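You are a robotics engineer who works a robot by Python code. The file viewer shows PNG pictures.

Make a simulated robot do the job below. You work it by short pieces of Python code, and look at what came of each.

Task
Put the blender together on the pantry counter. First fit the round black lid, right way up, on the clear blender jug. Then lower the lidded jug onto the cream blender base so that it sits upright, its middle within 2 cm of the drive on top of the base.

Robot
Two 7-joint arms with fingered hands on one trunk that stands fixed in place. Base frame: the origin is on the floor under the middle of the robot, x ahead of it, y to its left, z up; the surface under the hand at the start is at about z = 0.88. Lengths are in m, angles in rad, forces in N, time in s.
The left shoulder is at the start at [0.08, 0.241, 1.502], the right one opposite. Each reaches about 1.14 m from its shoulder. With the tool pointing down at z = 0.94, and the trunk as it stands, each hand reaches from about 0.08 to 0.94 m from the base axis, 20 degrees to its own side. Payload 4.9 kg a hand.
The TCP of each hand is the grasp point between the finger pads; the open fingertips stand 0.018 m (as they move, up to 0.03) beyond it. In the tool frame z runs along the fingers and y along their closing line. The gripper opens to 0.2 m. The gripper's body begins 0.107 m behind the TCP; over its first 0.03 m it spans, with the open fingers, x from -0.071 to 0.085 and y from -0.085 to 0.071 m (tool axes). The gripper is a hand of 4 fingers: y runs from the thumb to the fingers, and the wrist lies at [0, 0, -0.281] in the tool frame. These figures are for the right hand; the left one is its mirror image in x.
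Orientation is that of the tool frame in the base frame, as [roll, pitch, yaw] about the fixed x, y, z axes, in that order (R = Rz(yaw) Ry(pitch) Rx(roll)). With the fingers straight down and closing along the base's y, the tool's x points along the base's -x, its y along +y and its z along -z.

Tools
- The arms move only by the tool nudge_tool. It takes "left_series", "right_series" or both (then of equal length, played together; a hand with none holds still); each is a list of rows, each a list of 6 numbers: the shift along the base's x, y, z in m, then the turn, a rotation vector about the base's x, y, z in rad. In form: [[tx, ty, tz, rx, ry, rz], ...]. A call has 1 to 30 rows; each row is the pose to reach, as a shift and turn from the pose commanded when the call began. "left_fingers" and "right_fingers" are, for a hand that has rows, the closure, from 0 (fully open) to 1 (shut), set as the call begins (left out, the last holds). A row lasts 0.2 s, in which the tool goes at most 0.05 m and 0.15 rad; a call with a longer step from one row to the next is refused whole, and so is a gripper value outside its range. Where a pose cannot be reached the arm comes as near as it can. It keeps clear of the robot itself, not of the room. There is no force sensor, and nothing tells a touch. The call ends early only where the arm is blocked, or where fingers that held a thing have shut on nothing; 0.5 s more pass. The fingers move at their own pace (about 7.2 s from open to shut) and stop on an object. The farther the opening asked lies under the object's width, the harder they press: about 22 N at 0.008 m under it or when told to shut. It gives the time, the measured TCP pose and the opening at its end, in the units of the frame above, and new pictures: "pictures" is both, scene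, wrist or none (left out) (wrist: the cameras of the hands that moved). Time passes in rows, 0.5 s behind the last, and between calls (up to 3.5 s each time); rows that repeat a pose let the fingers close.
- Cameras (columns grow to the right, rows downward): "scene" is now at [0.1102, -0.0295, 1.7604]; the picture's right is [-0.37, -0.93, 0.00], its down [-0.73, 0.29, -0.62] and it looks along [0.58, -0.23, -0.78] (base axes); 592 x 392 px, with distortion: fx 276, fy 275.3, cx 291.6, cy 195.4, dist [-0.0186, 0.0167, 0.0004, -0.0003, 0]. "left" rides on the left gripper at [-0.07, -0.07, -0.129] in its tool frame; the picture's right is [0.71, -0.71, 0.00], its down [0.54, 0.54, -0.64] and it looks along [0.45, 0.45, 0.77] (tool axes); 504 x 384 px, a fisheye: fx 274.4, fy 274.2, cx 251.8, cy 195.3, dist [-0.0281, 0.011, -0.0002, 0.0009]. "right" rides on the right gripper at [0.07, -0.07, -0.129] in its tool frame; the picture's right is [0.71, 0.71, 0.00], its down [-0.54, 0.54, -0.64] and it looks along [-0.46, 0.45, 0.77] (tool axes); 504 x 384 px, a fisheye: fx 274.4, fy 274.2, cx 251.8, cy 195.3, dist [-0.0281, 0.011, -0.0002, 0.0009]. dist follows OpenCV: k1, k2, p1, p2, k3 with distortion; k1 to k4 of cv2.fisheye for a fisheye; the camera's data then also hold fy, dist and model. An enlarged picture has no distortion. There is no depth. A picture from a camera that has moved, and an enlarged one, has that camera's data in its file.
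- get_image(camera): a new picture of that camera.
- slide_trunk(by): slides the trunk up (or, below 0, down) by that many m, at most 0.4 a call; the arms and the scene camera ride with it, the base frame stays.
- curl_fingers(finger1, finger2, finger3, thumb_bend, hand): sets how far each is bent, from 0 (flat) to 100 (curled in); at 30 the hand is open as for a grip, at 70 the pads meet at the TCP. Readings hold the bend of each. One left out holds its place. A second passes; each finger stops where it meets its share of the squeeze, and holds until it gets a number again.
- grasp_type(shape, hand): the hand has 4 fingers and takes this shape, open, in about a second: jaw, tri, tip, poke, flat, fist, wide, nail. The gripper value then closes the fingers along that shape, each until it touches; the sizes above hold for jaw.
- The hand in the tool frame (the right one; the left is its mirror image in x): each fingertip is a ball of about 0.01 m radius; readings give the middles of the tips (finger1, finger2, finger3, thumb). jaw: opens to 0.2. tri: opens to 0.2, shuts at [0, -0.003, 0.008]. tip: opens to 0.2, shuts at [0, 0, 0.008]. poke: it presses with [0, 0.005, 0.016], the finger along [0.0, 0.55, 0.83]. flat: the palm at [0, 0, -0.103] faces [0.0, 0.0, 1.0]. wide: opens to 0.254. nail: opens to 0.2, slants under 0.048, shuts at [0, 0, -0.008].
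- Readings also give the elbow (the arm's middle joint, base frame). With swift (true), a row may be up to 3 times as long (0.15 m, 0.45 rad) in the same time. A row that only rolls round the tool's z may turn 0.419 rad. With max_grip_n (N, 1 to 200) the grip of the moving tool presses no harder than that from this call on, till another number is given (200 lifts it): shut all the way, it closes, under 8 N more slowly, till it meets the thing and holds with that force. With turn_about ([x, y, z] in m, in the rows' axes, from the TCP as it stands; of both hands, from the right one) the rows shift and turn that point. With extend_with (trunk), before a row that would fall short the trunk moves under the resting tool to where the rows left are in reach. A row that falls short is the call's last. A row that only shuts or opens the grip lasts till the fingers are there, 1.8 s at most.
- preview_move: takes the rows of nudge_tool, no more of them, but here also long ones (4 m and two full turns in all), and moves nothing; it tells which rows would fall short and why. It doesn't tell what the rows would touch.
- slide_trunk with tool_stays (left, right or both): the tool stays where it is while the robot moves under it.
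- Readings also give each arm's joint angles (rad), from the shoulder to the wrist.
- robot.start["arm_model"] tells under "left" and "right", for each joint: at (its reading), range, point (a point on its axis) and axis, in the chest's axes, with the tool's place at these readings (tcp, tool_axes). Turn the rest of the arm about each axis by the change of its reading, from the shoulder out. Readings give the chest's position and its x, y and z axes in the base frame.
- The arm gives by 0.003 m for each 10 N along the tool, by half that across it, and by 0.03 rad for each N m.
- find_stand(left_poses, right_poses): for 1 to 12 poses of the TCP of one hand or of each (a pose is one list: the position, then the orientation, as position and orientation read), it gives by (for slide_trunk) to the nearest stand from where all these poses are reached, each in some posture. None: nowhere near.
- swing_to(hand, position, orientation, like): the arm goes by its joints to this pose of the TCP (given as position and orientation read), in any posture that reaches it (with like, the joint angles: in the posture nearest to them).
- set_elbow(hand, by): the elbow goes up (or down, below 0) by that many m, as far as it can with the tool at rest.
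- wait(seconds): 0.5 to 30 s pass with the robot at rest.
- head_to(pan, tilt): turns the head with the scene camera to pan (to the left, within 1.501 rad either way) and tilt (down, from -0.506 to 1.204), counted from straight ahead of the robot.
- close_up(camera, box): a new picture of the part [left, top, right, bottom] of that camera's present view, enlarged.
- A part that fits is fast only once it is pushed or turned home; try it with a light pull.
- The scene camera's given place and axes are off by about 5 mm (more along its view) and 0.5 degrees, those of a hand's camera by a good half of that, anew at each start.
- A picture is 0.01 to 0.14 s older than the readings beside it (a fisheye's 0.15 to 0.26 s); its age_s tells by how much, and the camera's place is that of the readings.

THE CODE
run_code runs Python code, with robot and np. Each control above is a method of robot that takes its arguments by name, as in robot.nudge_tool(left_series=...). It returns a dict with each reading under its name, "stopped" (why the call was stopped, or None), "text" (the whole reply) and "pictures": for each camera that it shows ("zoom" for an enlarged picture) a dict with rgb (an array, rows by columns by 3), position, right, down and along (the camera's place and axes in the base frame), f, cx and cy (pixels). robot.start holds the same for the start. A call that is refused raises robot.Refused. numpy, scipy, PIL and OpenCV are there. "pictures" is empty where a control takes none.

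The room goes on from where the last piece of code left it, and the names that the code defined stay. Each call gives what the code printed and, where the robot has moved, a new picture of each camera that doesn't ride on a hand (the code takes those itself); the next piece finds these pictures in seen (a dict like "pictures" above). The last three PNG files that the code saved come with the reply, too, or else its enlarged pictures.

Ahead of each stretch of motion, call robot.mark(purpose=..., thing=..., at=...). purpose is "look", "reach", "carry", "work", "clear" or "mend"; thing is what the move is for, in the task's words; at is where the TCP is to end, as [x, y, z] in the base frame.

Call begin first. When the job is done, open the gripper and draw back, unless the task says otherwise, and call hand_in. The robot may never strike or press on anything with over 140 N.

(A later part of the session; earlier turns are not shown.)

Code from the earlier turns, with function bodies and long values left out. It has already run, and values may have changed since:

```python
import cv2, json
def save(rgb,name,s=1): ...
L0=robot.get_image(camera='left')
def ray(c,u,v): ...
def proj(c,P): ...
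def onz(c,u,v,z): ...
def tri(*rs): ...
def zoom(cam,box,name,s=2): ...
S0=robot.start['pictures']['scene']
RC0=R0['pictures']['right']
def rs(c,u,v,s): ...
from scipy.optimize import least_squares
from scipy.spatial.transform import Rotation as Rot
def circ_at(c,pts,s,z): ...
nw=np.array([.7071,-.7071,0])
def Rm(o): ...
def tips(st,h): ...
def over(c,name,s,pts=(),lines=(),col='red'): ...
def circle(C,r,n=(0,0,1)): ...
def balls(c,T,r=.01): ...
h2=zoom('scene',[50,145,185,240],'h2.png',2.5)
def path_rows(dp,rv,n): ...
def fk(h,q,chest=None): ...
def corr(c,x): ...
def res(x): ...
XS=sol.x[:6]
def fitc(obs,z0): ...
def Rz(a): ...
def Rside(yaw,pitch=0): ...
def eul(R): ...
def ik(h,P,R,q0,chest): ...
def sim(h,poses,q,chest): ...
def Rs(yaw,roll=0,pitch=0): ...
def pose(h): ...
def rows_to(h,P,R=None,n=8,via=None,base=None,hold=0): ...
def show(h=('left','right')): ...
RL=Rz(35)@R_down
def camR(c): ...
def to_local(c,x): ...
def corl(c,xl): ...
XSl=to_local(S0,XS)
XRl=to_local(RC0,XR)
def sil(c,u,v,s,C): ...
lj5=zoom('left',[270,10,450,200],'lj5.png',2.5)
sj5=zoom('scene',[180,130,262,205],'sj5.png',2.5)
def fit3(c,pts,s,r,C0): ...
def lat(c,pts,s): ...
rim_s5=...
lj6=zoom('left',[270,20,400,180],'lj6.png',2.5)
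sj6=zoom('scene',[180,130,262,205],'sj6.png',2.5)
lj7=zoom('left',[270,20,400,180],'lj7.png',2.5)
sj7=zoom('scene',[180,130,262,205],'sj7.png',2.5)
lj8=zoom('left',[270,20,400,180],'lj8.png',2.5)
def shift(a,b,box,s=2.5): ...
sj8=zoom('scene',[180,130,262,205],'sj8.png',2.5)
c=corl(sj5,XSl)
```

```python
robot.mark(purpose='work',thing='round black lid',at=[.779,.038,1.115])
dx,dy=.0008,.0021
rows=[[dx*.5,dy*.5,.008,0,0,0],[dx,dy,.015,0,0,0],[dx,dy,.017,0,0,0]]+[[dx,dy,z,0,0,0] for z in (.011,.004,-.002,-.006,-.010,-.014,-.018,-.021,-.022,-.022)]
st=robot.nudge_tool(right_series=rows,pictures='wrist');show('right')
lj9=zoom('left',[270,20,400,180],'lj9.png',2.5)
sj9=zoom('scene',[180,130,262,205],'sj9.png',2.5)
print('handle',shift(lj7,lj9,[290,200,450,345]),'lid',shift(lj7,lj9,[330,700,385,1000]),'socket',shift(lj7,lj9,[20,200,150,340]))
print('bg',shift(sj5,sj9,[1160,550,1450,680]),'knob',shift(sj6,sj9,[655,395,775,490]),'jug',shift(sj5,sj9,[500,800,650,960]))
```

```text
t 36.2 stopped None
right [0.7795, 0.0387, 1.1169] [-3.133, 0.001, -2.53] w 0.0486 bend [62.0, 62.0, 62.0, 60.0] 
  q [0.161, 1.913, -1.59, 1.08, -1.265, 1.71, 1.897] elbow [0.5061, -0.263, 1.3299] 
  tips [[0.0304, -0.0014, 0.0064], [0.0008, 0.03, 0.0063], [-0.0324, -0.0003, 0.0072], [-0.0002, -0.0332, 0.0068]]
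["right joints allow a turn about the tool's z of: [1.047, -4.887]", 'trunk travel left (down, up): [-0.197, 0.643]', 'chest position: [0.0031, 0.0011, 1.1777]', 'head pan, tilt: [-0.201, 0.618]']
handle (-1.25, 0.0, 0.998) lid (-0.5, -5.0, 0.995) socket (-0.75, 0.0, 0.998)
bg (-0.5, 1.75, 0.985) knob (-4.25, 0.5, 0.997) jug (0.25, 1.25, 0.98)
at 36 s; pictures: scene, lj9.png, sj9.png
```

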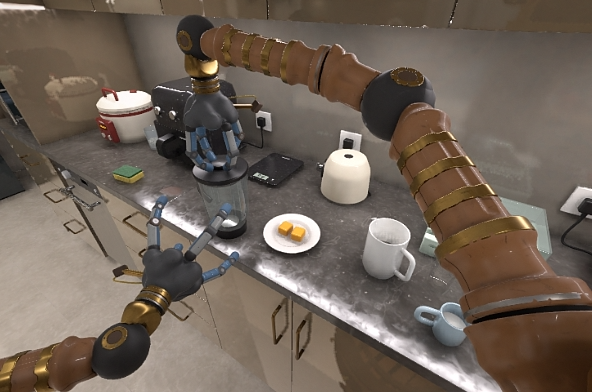

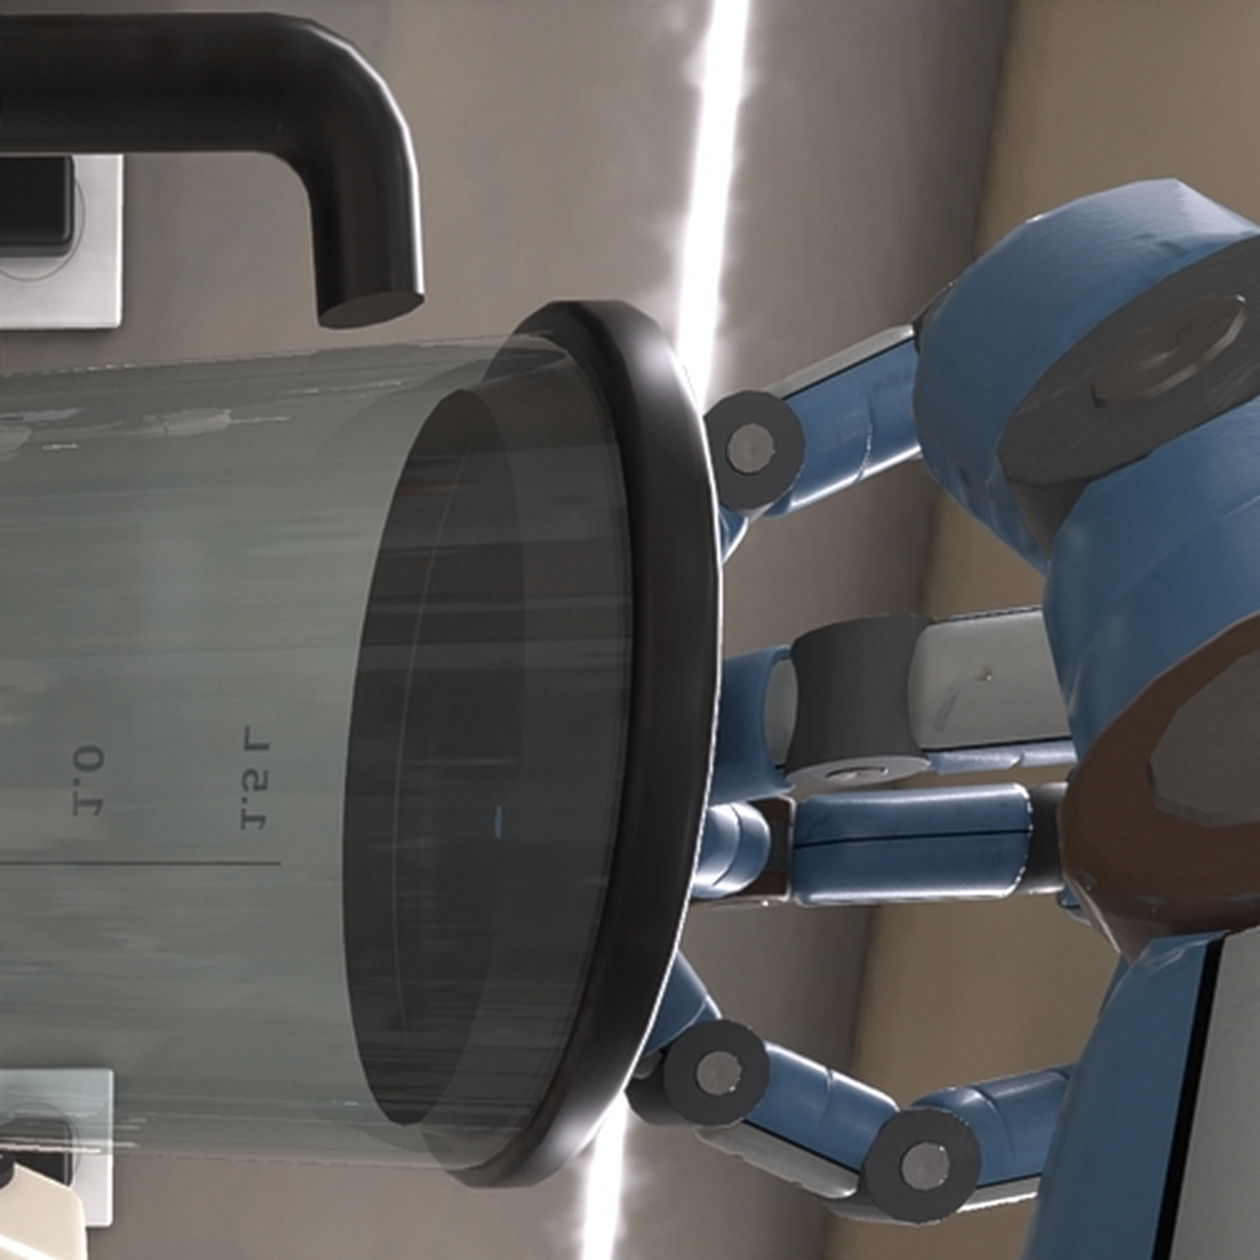

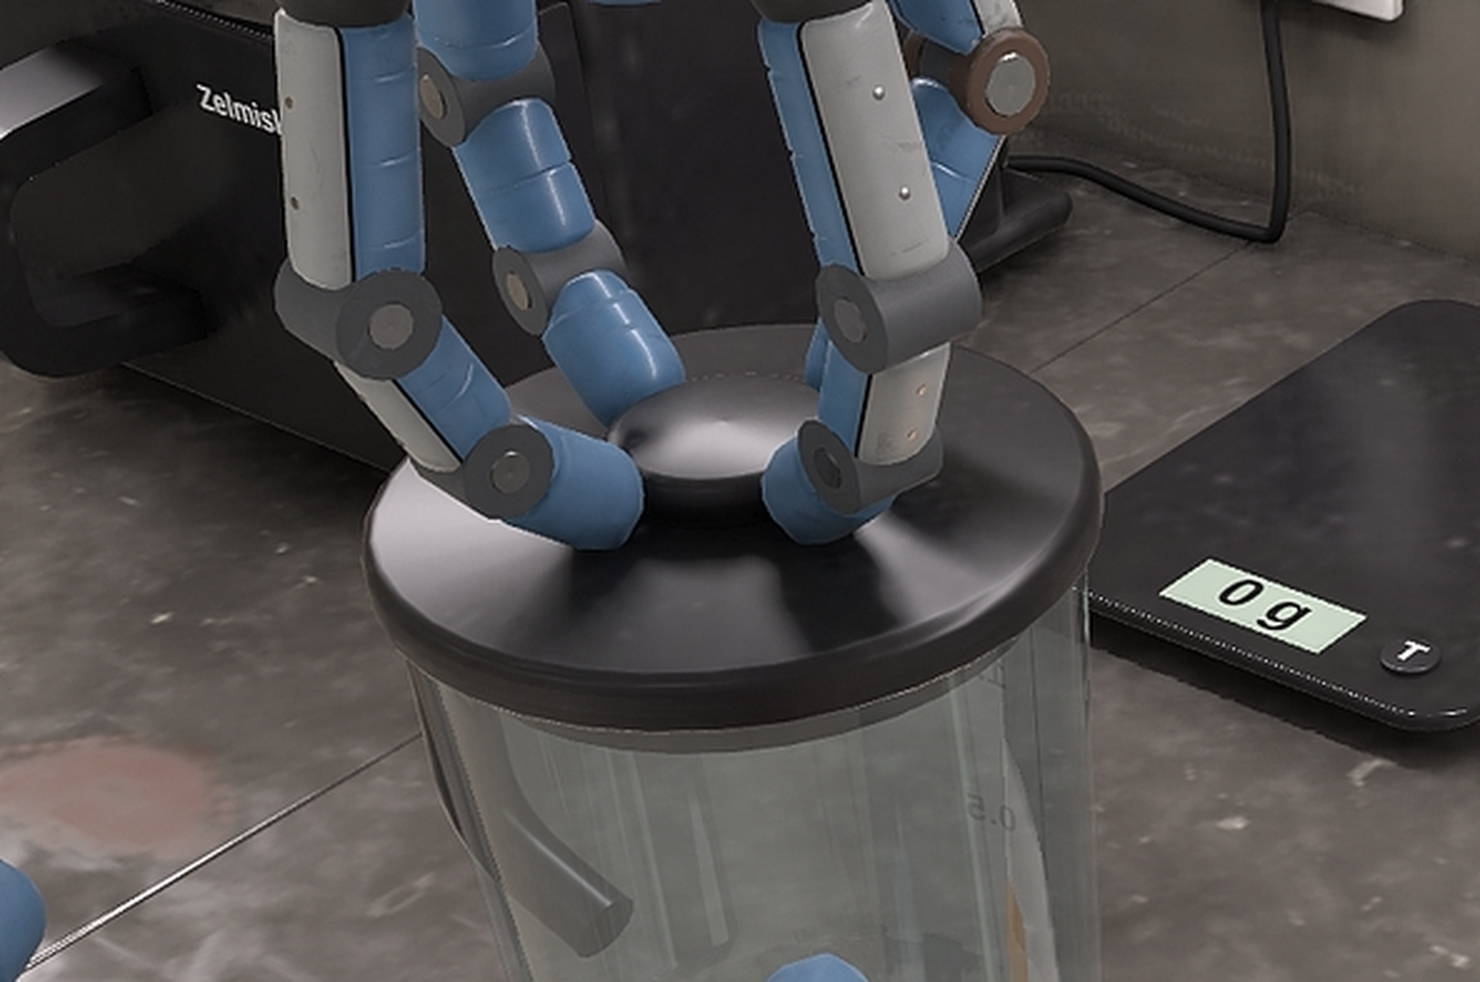

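```python
robot.mark(purpose='work',thing='round black lid',at=[.779,.038,1.121])
st=robot.nudge_tool(right_series=[[0,0,z,0,0,0] for z in (.008,.015,.019,.0215)],pictures='wrist');show('right')
lj10=zoom('left',[270,20,400,180],'lj10.png',2.5)
sj10=zoom('scene',[180,130,262,205],'sj10.png',2.5)
print('handle',shift(lj9,lj10,[290,200,450,345]),'lid',shift(lj9,lj10,[330,700,385,1000]),'socket',shift(lj9,lj10,[20,200,150,340]))
print('bg',shift(sj5,sj10,[1160,550,1450,680]),'knob',shift(sj6,sj10,[655,395,775,490]),'jug',shift(sj5,sj10,[500,800,650,960]))
```

```text
t 37.3 stopped None
right [0.779, 0.0394, 1.123] [3.142, -0.006, -2.531] w 0.048 bend [62.0, 62.0, 62.0, 60.0] 
  q [0.159, 1.923, -1.587, 1.072, -1.253, 1.724, 1.895] elbow [0.5012, -0.2647, 1.3351] 
  tips [[0.0321, -0.0013, 0.0065], [0.0008, 0.03, 0.0063], [-0.0324, -0.0003, 0.0072], [-0.0002, -0.0332, 0.0068]]
["right joints allow a turn about the tool's z of: [1.222, -4.887]", 'trunk travel left (down, up): [-0.197, 0.643]', 'chest position: [0.0055, 0.0015, 1.1779]', 'head pan, tilt: [-0.201, 0.618]']
handle (0.75, 1.25, 0.999) lid (6.0, 4.0, 0.996) socket (0.75, 0.25, 0.998)
bg (0.25, 0.0, 0.991) knob (-6.0, -9.25, 0.996) jug (0.0, -0.25, 0.988)
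at 37 s; pictures: scene, lj10.png, sj10.png
```

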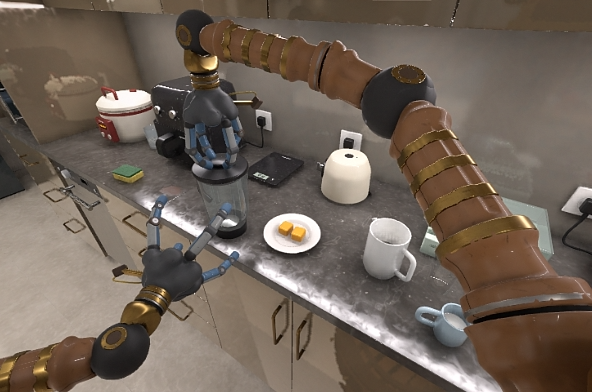

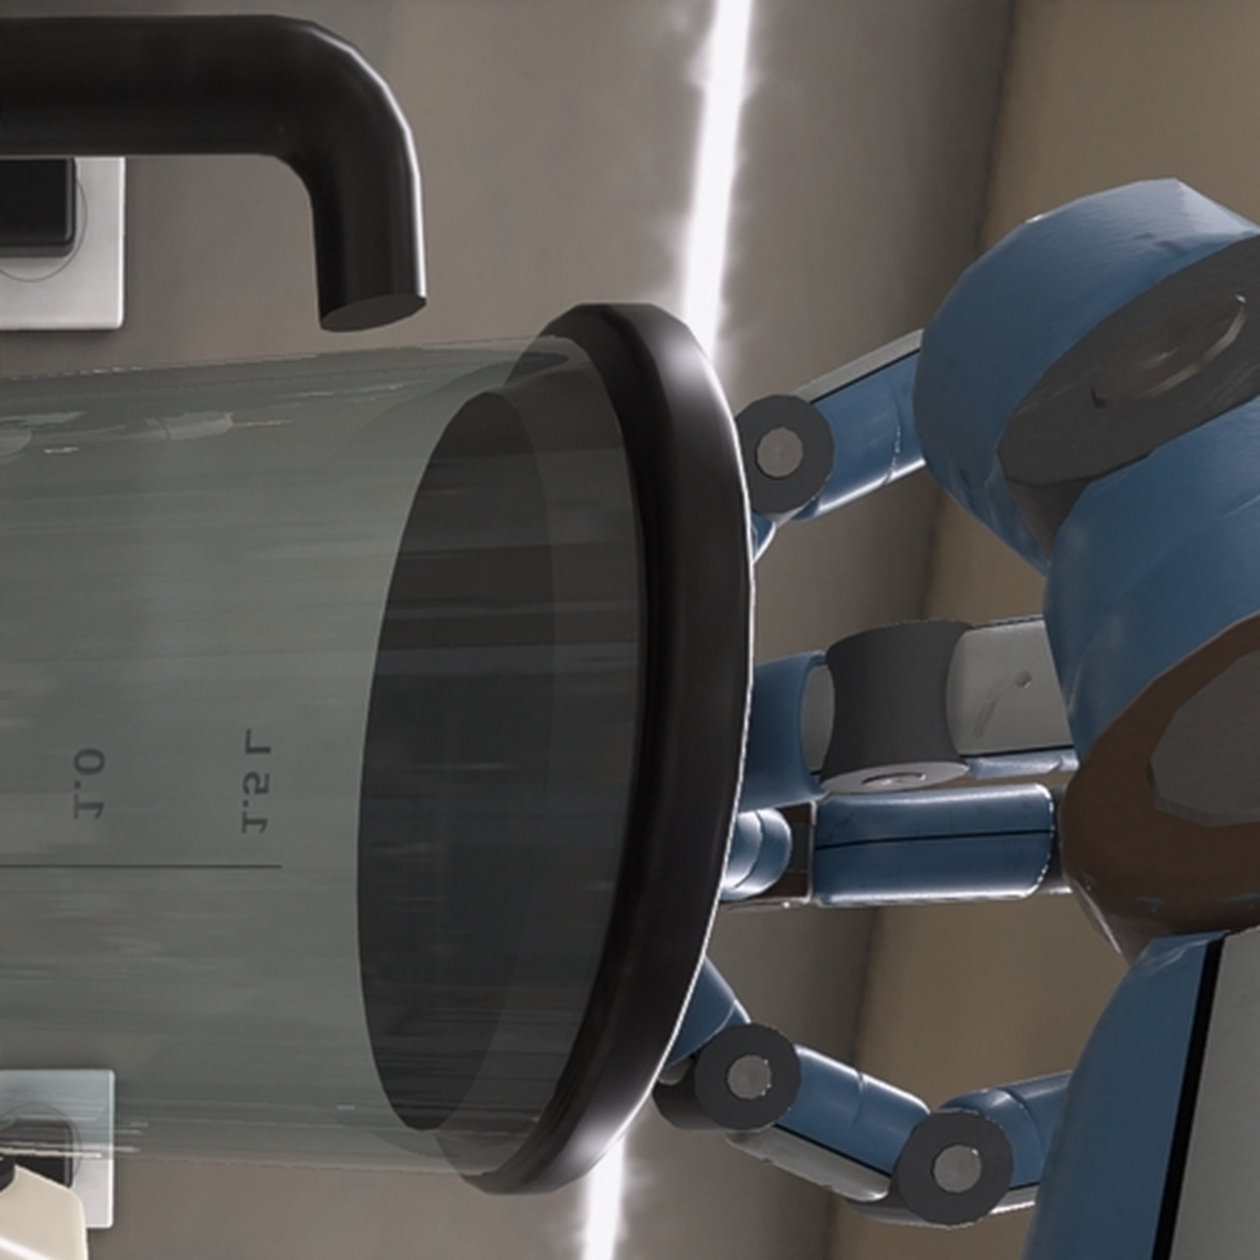

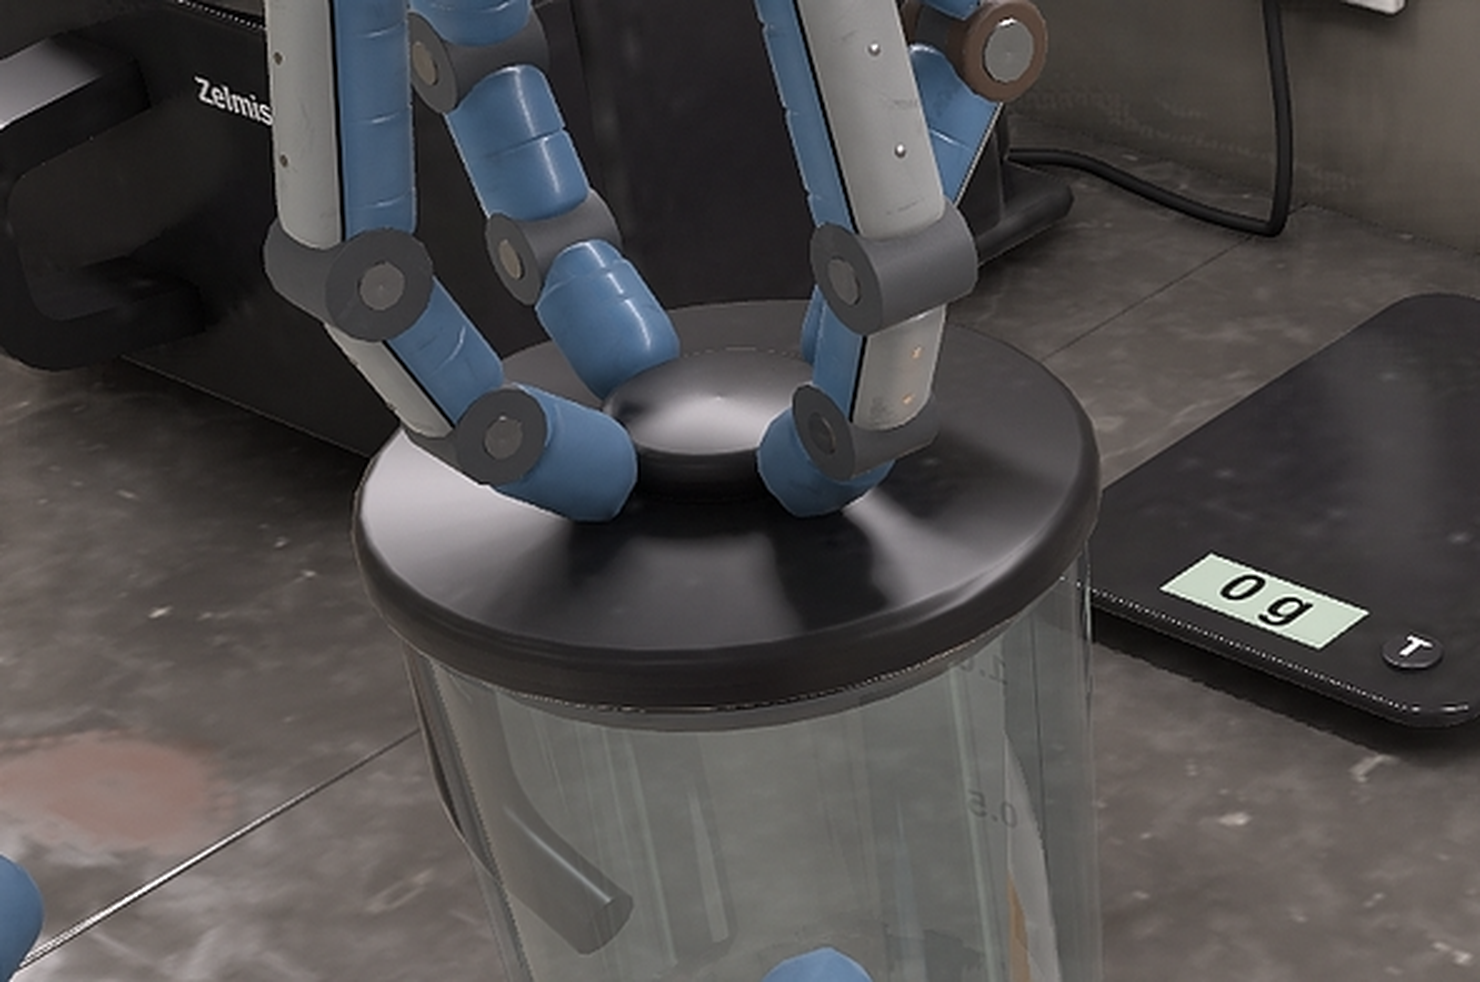

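```python
robot.mark(purpose='work',thing='round black lid',at=[.779,.038,1.117])
st=robot.nudge_tool(right_series=[[-.0003,-.0007,z,0,0,0] for z in (-.004,-.008,-.011,-.007)])
robot.mark(purpose='clear',thing='round black lid',at=[.779,.038,1.125])
st=robot.nudge_tool(right_series=[[0,0,z,0,0,0] for z in (0,.001,.002)],right_fingers=.58);show('right')
# finger joints in the tool frame (from the start picture)
p0=np.array(robot.start['left_position']);A=Rm(robot.start['left_orientation'])
for n,(u,v) in dict(f2mid=(152,461),f2dist=(200,592),thmid=(1084,229),thdist=(1213,327)).items():
    o,d=rs(corr(h2,XS),u,v,2.5);o=A.T@(o-p0);d=A.T@d;print(n,(o+d*(.012-o[0])/d[0]).round(4))
LC0=L0['pictures']['left']
for n,(u,v),w in (('thmid',(1086,265),(1084,229)),('thdist',(1028,143),(1213,327))):
    P,e=tri(rs(LC0,u,v,2.5),rs(corr(h2,XS),*w,2.5));print(n,(A.T@(P-p0)).round(4),e)
print(tips(st,'left').round(3))
sj11=zoom('scene',[180,130,262,205],'sj11.png',2.5)
```

```text
t 40.9 stopped None
right [0.7787, 0.0377, 1.1177] [-3.14, -0.007, -2.53] w 0.0804 bend [54.0, 54.0, 54.0, 54.0] 
  q [0.164, 1.916, -1.588, 1.084, -1.255, 1.717, 1.899] elbow [0.5036, -0.2703, 1.3324] 
  tips [[0.0492, 0.0004, 0.0071], [0.0003, 0.0488, 0.0076], [-0.0492, 0.0004, 0.0082], [0.0002, -0.0498, 0.008]]
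["right joints allow a turn about the tool's z of: [1.222, -4.887]", 'trunk travel left (down, up): [-0.197, 0.643]', 'chest position: [0.0055, 0.0015, 1.178]', 'head pan, tilt: [-0.201, 0.618]']
f2mid [ 0.012   0.0912 -0.0596]
f2dist [ 0.012   0.1046 -0.0207]
thmid [ 0.012  -0.0934 -0.0593]
thdist [ 0.012  -0.1078 -0.0211]
thmid [-0.0033 -0.0939 -0.0477] [np.float64(0.004377729953705859), np.float64(0.004377729953705885)]
thdist [-0.0039 -0.1087 -0.0083] [np.float64(0.0045578343542102264), np.float64(0.004557834354210154)]
[[0.682 0.17  0.924]
 [0.624 0.026 0.923]
 [0.623 0.026 1.079]
 [0.682 0.17  1.079]]
at 41 s; pictures: scene, sj11.png
```

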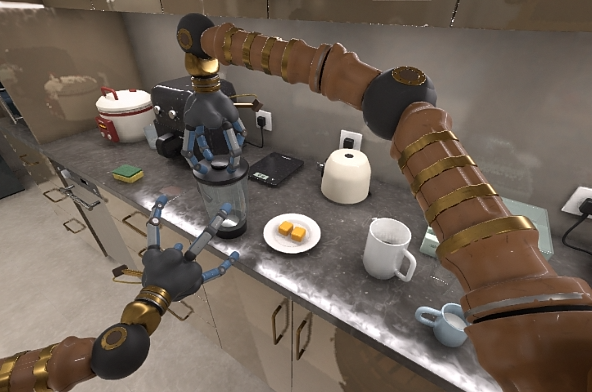

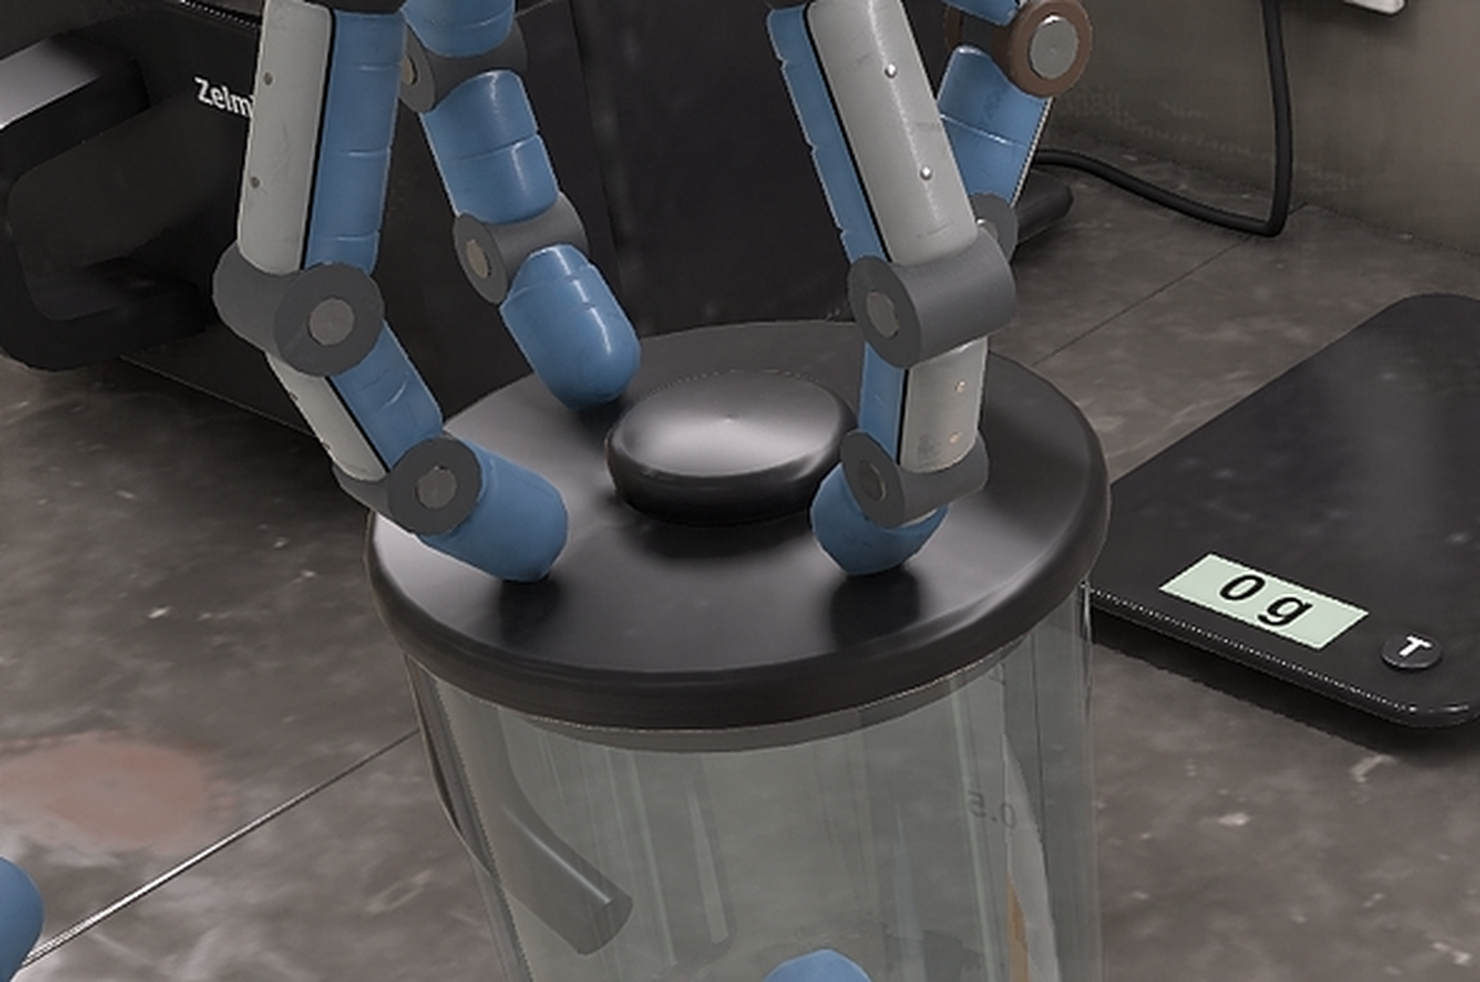

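```python
JC=np.array([.778,.0378])
robot.mark(purpose='reach',thing='clear blender jug',at=[.778,.038,.991])
st=robot.grasp_type(shape='wide',hand='left');show('left');print(tips(st,'left').round(3))
L5=robot.get_image(camera='left')['pictures']['left'];save(L5['rgb'],'l5.png',2.5)
h5=zoom('scene',[110,165,270,310],'h5.png',2.5)
```

```text
t 41.8 stopped None
left [0.6454, 0.1006, 1.0014] [-1.564, -0.782, -1.962] w 0.2495 bend [11.0, 11.0, 11.0, 0.0] 
  q [1.119, 1.319, -2.042, 2.505, -0.569, -1.077, -0.716] elbow [0.2991, 0.6082, 1.0482] 
  tips [[-0.1371, -0.0004, -0.008], [-0.0001, 0.1369, -0.0082], [0.137, -0.0002, -0.0085], [-0.0007, -0.1378, -0.0116]]
['trunk travel left (down, up): [-0.197, 0.643]', 'chest position: [0.0056, 0.0015, 1.178]', 'head pan, tilt: [-0.201, 0.618]']
[[0.675 0.194 0.905]
 [0.602 0.014 0.904]
 [0.601 0.014 1.098]
 [0.671 0.196 1.099]]
at 42 s; pictures: scene, l5.png, h5.png
```

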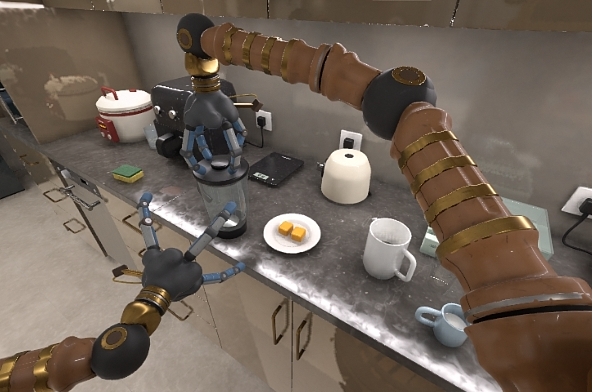

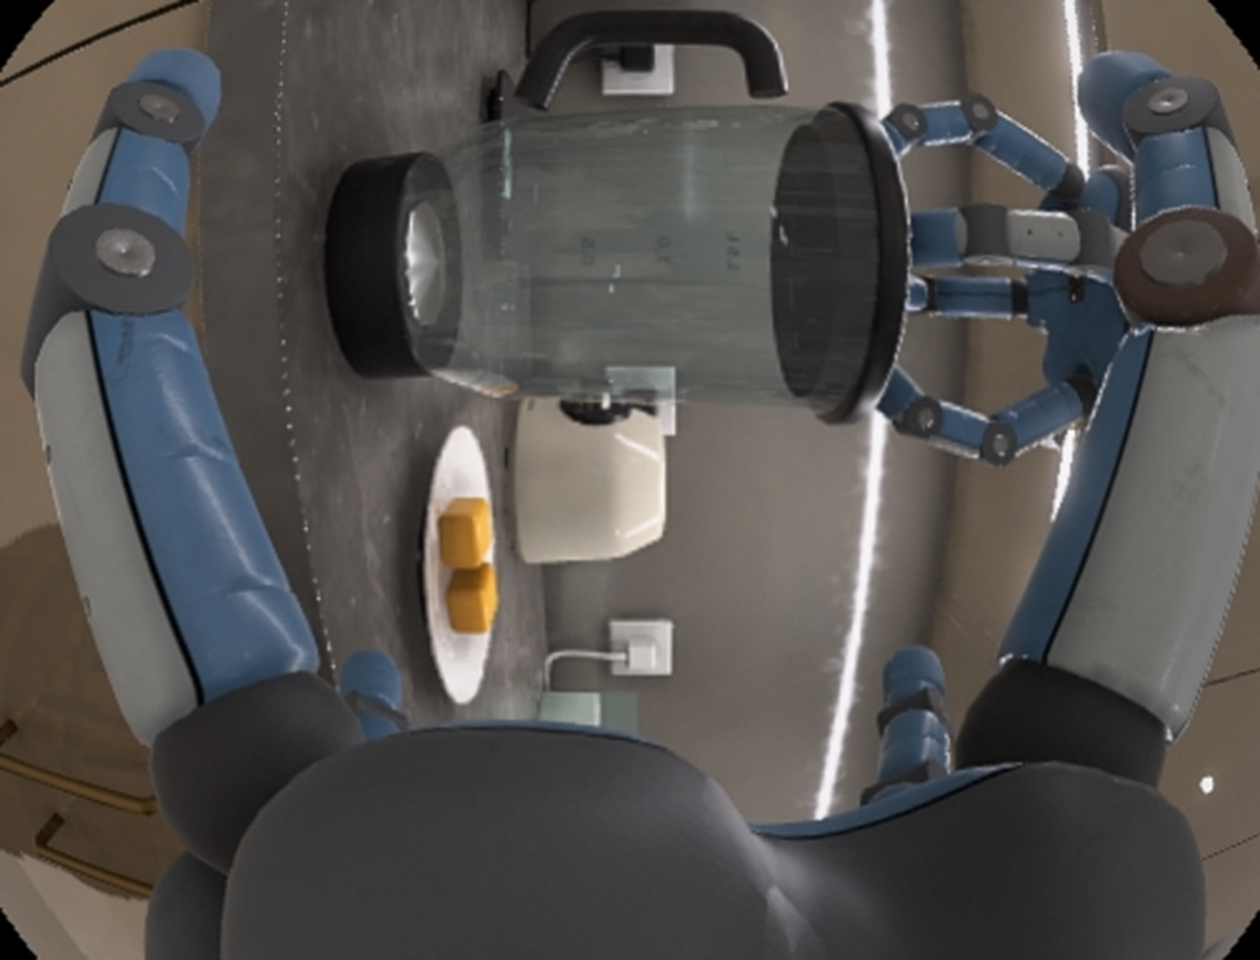

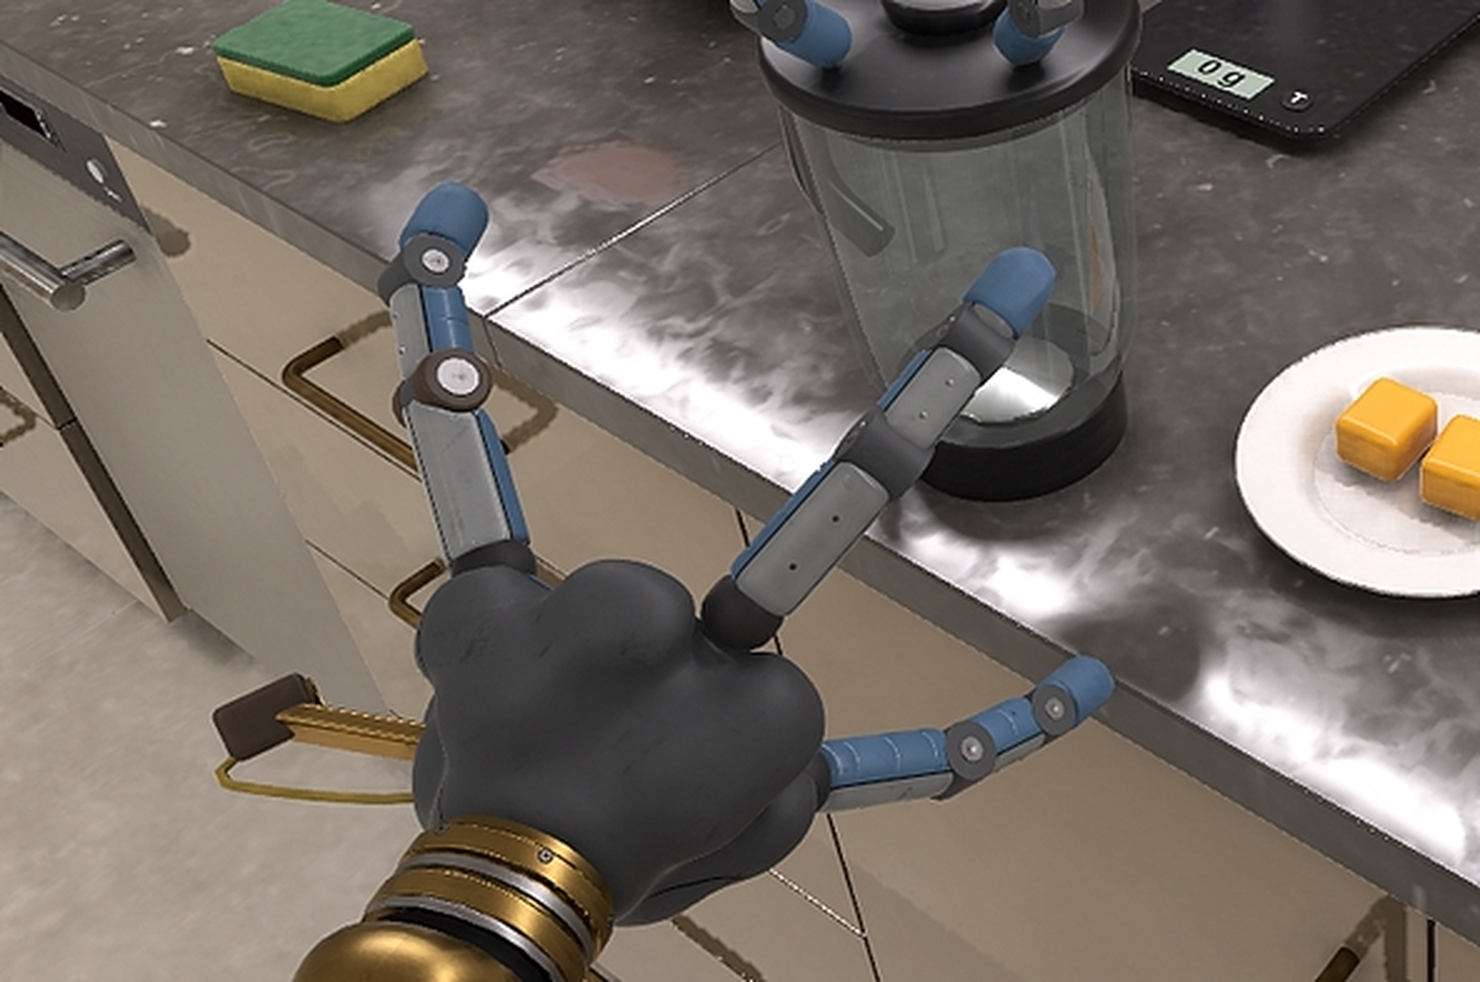

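```python
pl_r=[(606,440),(625,395),(700,364),(770,385),(797,435),(770,490),(695,519),(630,495)]
pl_s=[(595,532),(612,500),(652,488),(692,502),(707,535),(640,579),(610,566)]
pl_h=[(1234,455),(1260,395),(1330,345),(1420,327),(1250,510),(1310,565),(1400,594),(1470,597)]
PL=fitc([(corl(RC0,XRl),pl_r,2.5),(corl(S0,XSl),pl_s,2.5),(corl(h5,XSl),pl_h,2.5)],.9);print(PL)
PLc=PL[0]
def approach(yaw1,n,zc=.991,d1=-.003):
    p0,R0_=pose('left');out=[];rel=JC-p0[:2];y0=-22.4
    a=np.array([np.cos(np.radians(y0)),np.sin(np.radians(y0))]);d0=rel@a;l0=a[0]*rel[1]-a[1]*rel[0]
    for s in np.linspace(0,1,n+1)[1:]:
        s=.35*s+.65*s*s*(3-2*s);y=y0+(yaw1-y0)*s
        a=np.array([np.cos(np.radians(y)),np.sin(np.radians(y))]);l=np.array([-a[1],a[0]])
        P=np.r_[JC-(d0+(d1-d0)*s)*a-l0*max(0,1-2*s)*l,p0[2]+(zc-p0[2])*s**2]
        out.append((P,Rs(y,-90)))
    return out
for yaw in (-12,-16):
  for P,R in approach(yaw,12):
    T=P+np.array([[0,.124,-.008],[0,.123,-.035],[0,.104,-.068]])@R.T
    print(yaw,P.round(3),T[0].round(3),np.hypot(np.linalg.norm(T[:,:2]-PLc[:2],axis=1)-PLc[3],T[:,2]-PLc[2]).round(3))
```

```text
(array([ 0.7064, -0.1414,  0.8977,  0.0851]), 0.0014)
-12 [0.651 0.097 1.001] [0.61  0.018 0.914] [0.103 0.125 0.162]
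-12 [0.658 0.091 1.001] [0.619 0.012 0.914] [0.093 0.115 0.151]
-12 [0.669 0.083 1.001] [0.631 0.004 0.913] [0.08  0.102 0.138]
-12 [0.681 0.075 1.001] [ 0.644 -0.005  0.913] [0.067 0.087 0.123]
-12 [0.695 0.067 1.   ] [ 0.66  -0.014  0.912] [0.053 0.071 0.107]
-12 [0.709 0.059 0.999] [ 0.676 -0.022  0.911] [0.04  0.056 0.091]
-12 [0.725 0.053 0.998] [ 0.693 -0.029  0.91 ] [0.031 0.044 0.077]
-12 [0.74  0.048 0.996] [ 0.709 -0.035  0.908] [0.024 0.034 0.065]
-12 [0.753 0.044 0.995] [ 0.725 -0.039  0.907] [0.021 0.026 0.055]
-12 [0.765 0.041 0.993] [ 0.738 -0.043  0.905] [0.02  0.022 0.048]
-12 [0.775 0.039 0.992] [ 0.748 -0.045  0.904] [0.021 0.02  0.044]
-12 [0.781 0.037 0.991] [ 0.755 -0.047  0.903] [0.022 0.019 0.041]
-16 [0.651 0.097 1.001] [0.61  0.019 0.914] [0.103 0.125 0.162]
-16 [0.659 0.092 1.001] [0.619 0.013 0.914] [0.094 0.116 0.153]
-16 [0.669 0.085 1.001] [0.63  0.006 0.913] [0.082 0.104 0.14 ]
-16 [0.682 0.077 1.001] [ 0.644 -0.002  0.913] [0.07  0.09  0.126]
-16 [0.696 0.069 1.   ] [ 0.658 -0.01   0.912] [0.056 0.075 0.111]
-16 [0.71  0.061 0.999] [ 0.674 -0.019  0.911] [0.044 0.061 0.096]
-16 [0.725 0.055 0.998] [ 0.69  -0.025  0.91 ] [0.034 0.049 0.083]
-16 [0.74  0.05  0.996] [ 0.706 -0.031  0.908] [0.027 0.039 0.071]
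-16 [0.754 0.045 0.995] [ 0.72  -0.036  0.907] [0.023 0.031 0.062]
-16 [0.766 0.042 0.993] [ 0.733 -0.04   0.905] [0.021 0.026 0.054]
-16 [0.775 0.039 0.992] [ 0.743 -0.043  0.904] [0.021 0.023 0.049]
-16 [0.781 0.037 0.991] [ 0.749 -0.045  0.903] [0.021 0.022 0.046]
at 42 s; pictures: none, as the robot has not moved
```

```python
p0,R0_=pose('left')
lrows=[[0.]*6]*3+[[*map(float,P-p0),*map(float,Rot.from_matrix(R@R0_.T).as_rotvec())] for P,R in approach(-13,16,zc=.992,d1=-.004)]
rrows=rows_to('right',[.46,-.36,1.16],RL,n=19,via=[[.779,.038,1.22],[.70,-.10,1.20]])
print((np.array(rrows)[:6,:3]+pose('right')[0]).round(3))
print(robot.preview_move(left_series=lrows,right_series=rrows)['text'])
robot.mark(purpose='reach',thing='clear blender jug',at=list(map(float,p0+lrows[-1][:3])))
st=robot.nudge_tool(left_series=lrows,right_series=rrows,left_fingers=.085,pictures='wrist');show();print(tips(st,'left').round(3))
L6=st['pictures']['left'];save(L6['rgb'],'l6.png',2.5)
h6=zoom('scene',[150,145,280,262],'h6.png',2.5)
```

```text
[[ 7.780e-01  3.700e-02  1.131e+00]
 [ 7.760e-01  3.200e-02  1.148e+00]
 [ 7.680e-01  2.100e-02  1.166e+00]
 [ 7.550e-01  1.000e-03  1.180e+00]
 [ 7.390e-01 -2.300e-02  1.188e+00]
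 [ 7.190e-01 -5.000e-02  1.191e+00]]
every row is in reach
left fingertips at the last pose, as now bent (base frame): [[0.795, 0.133, 0.895], [0.752, -0.056, 0.895], [0.752, -0.056, 1.089], [0.792, 0.134, 1.09]]
right fingertips at the last pose, as now bent (base frame): [[0.418, -0.39, 1.151], [0.43, -0.318, 1.151], [0.503, -0.331, 1.152], [0.489, -0.402, 1.151]]
t 46.7 stopped None
left [0.7812, 0.036, 0.9919] [-1.58, -0.789, -1.794] w 0.2319 bend [20.0, 20.0, 20.0, 0.0] 
  q [0.764, 1.243, -1.834, 2.149, -0.426, -1.206, -0.752] elbow [0.4123, 0.5052, 1.025] 
  tips [[-0.1256, -0.0002, -0.0028], [-0.0004, 0.1257, -0.0023], [0.1267, 0.0, -0.0026], [-0.0012, -0.1264, -0.0029]]
right [0.4578, -0.3607, 1.1599] [3.141, 0.007, -2.531] w 0.0835 bend [53.0, 53.0, 53.0, 54.0] 
  q [1.414, 1.859, -1.045, 2.183, -1.023, 1.794, 1.873] elbow [0.1819, -0.6514, 1.3279] 
  tips [[0.0511, -0.0009, 0.0086], [0.0001, 0.0529, 0.0072], [-0.0516, 0.0006, 0.0087], [0.0001, -0.0512, 0.0084]]
["left joints allow a turn about the tool's z of: [3.142, -5.061]", "right joints allow a turn about the tool's z of: [1.222, -4.887]", 'trunk travel left (down, up): [-0.197, 0.643]', 'chest position: [0.0039, -0.0016, 1.1784]', 'head pan, tilt: [-0.201, 0.618]']
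[[ 0.798  0.123  0.903]
 [ 0.758 -0.05   0.903]
 [ 0.759 -0.05   1.082]
 [ 0.8    0.125  1.08 ]]
at 47 s; pictures: scene, l6.png, h6.png
```

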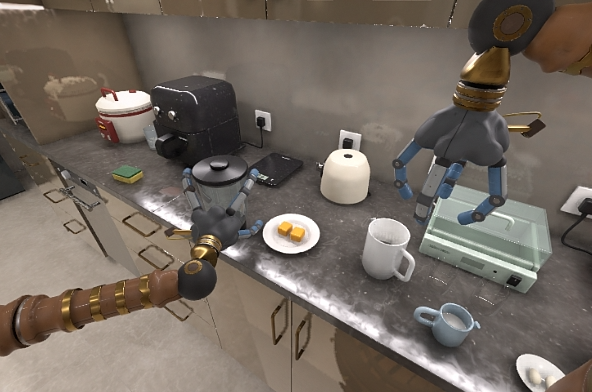

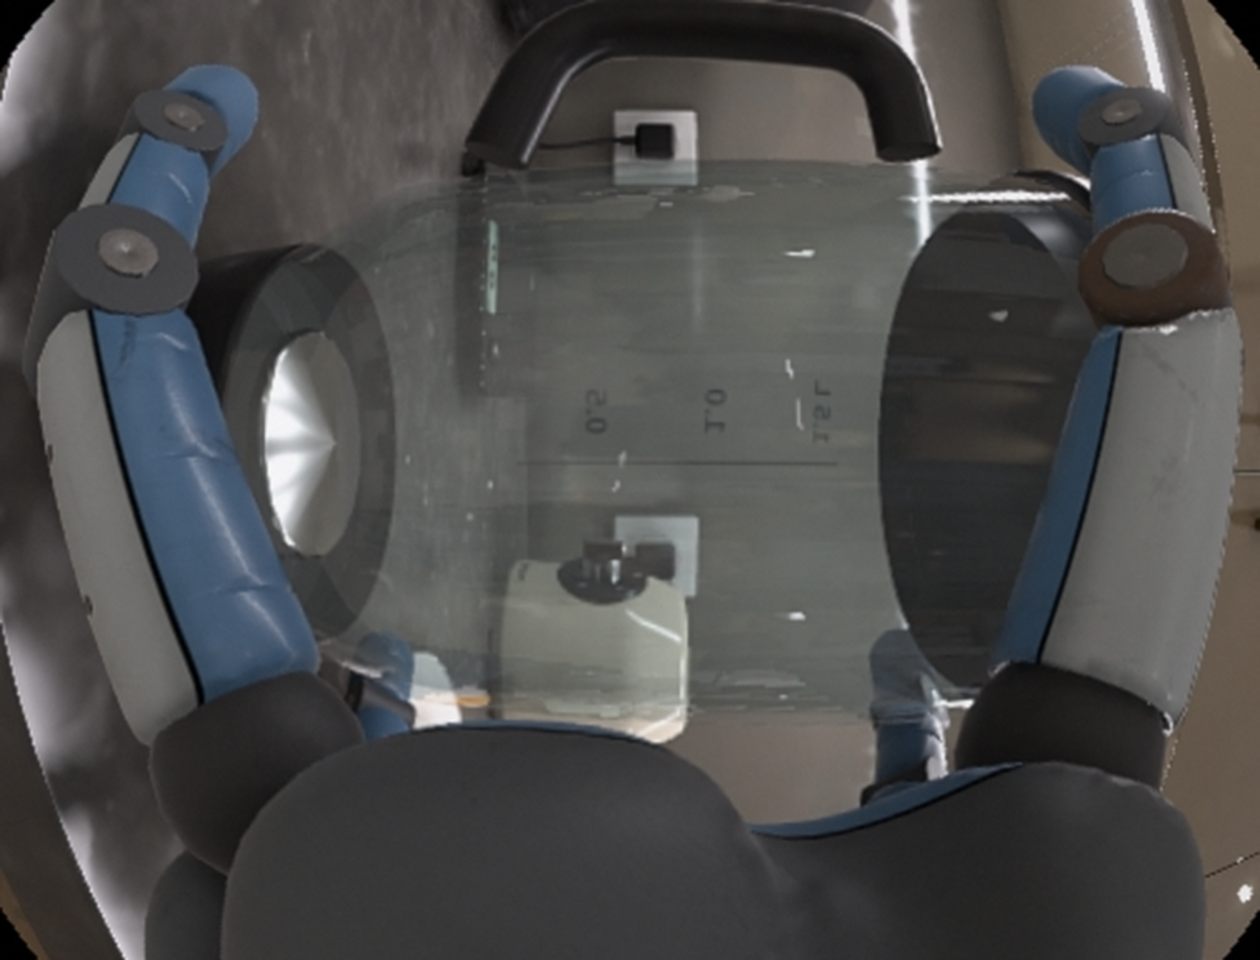

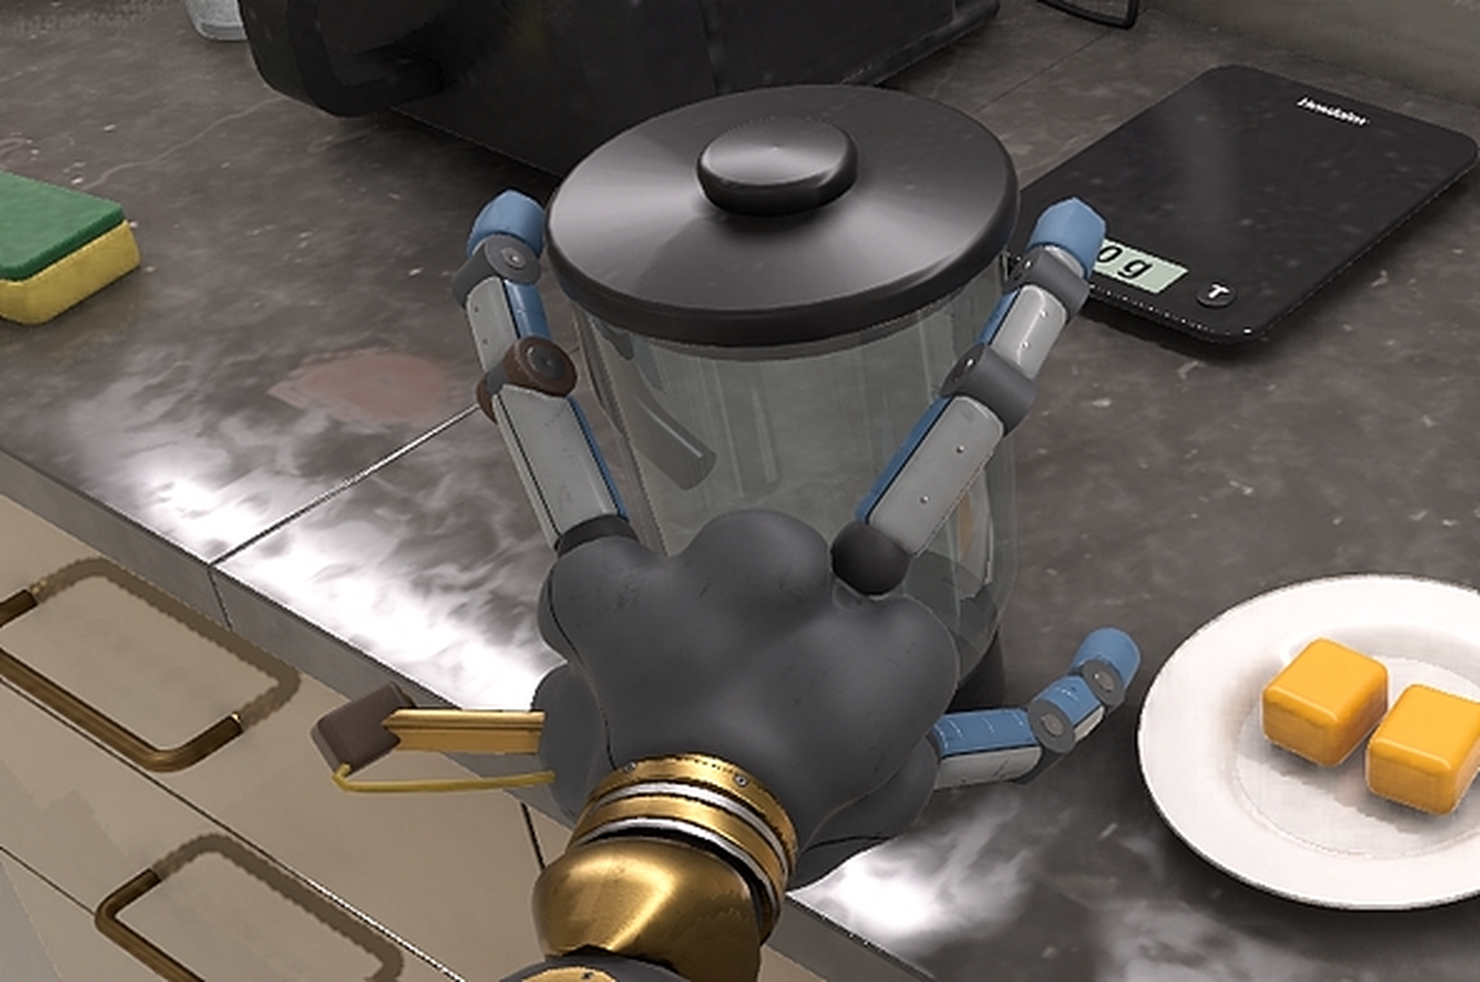

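```python
c=corl(h6,XSl);T=tips(st,'left')
print((proj(c,T)*2.5).round(),(proj(c,[*JC,1.112])*2.5).round())
mid=(onz(c,507/2.5,228/2.5,1.081)+onz(c,1069/2.5,238/2.5,1.081))/2;kn=onz(c,775/2.5,147/2.5,1.112)
print(mid.round(4),kn.round(4))
a=pose('left')[1][:,2];l=np.cross([0,0,1],a);off=float((kn-mid)@l);print('lateral',off)
assert abs(off)<.005
lj12=zoom('left',[70,30,440,300],'lj12.png',2.5)
sb12=zoom('scene',[312,142,380,210],'sb12.png',2.5)
d=-.004*a+np.clip(off,-.002,.002)*l;d[2]=-.001
st=robot.nudge_tool(left_series=[[*map(float,d),0,0,0]]*9,left_fingers=1.0,pictures='wrist');show('left');print(tips(st,'left').round(3))
L7=st['pictures']['left'];save(L7['rgb'],'l7.png',2.5)
h7=zoom('scene',[150,145,280,262],'h7.png',2.5)
```

```text
[[ 621.  647.]
 [1104.  655.]
 [1067.  234.]
 [ 511.  230.]] [[771. 149.]]
[0.7786 0.0373 1.081 ] [0.779  0.0365 1.112 ]
lateral -0.0006277022847607154
t 49.0 stopped None
left [0.7767, 0.0357, 0.9916] [-1.582, -0.788, -1.793] w 0.1879 bend [35.0, 35.0, 30.0, 31.0] 
  q [0.77, 1.239, -1.838, 2.157, -0.429, -1.21, -0.754] elbow [0.4107, 0.5015, 1.0236] 
  tips [[-0.0965, 0.0002, 0.0082], [-0.0003, 0.0971, 0.0081], [0.1097, 0.0001, 0.008], [-0.0002, -0.1139, 0.0062]]
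["left joints allow a turn about the tool's z of: [3.142, -5.061]", 'trunk travel left (down, up): [-0.197, 0.643]', 'chest position: [0.0039, -0.0016, 1.1784]', 'head pan, tilt: [-0.201, 0.618]']
[[ 0.8    0.1    0.923]
 [ 0.768 -0.033  0.923]
 [ 0.767 -0.042  1.069]
 [ 0.802  0.113  1.072]]
at 49 s; pictures: scene, sb12.png, l7.png, h7.png
```

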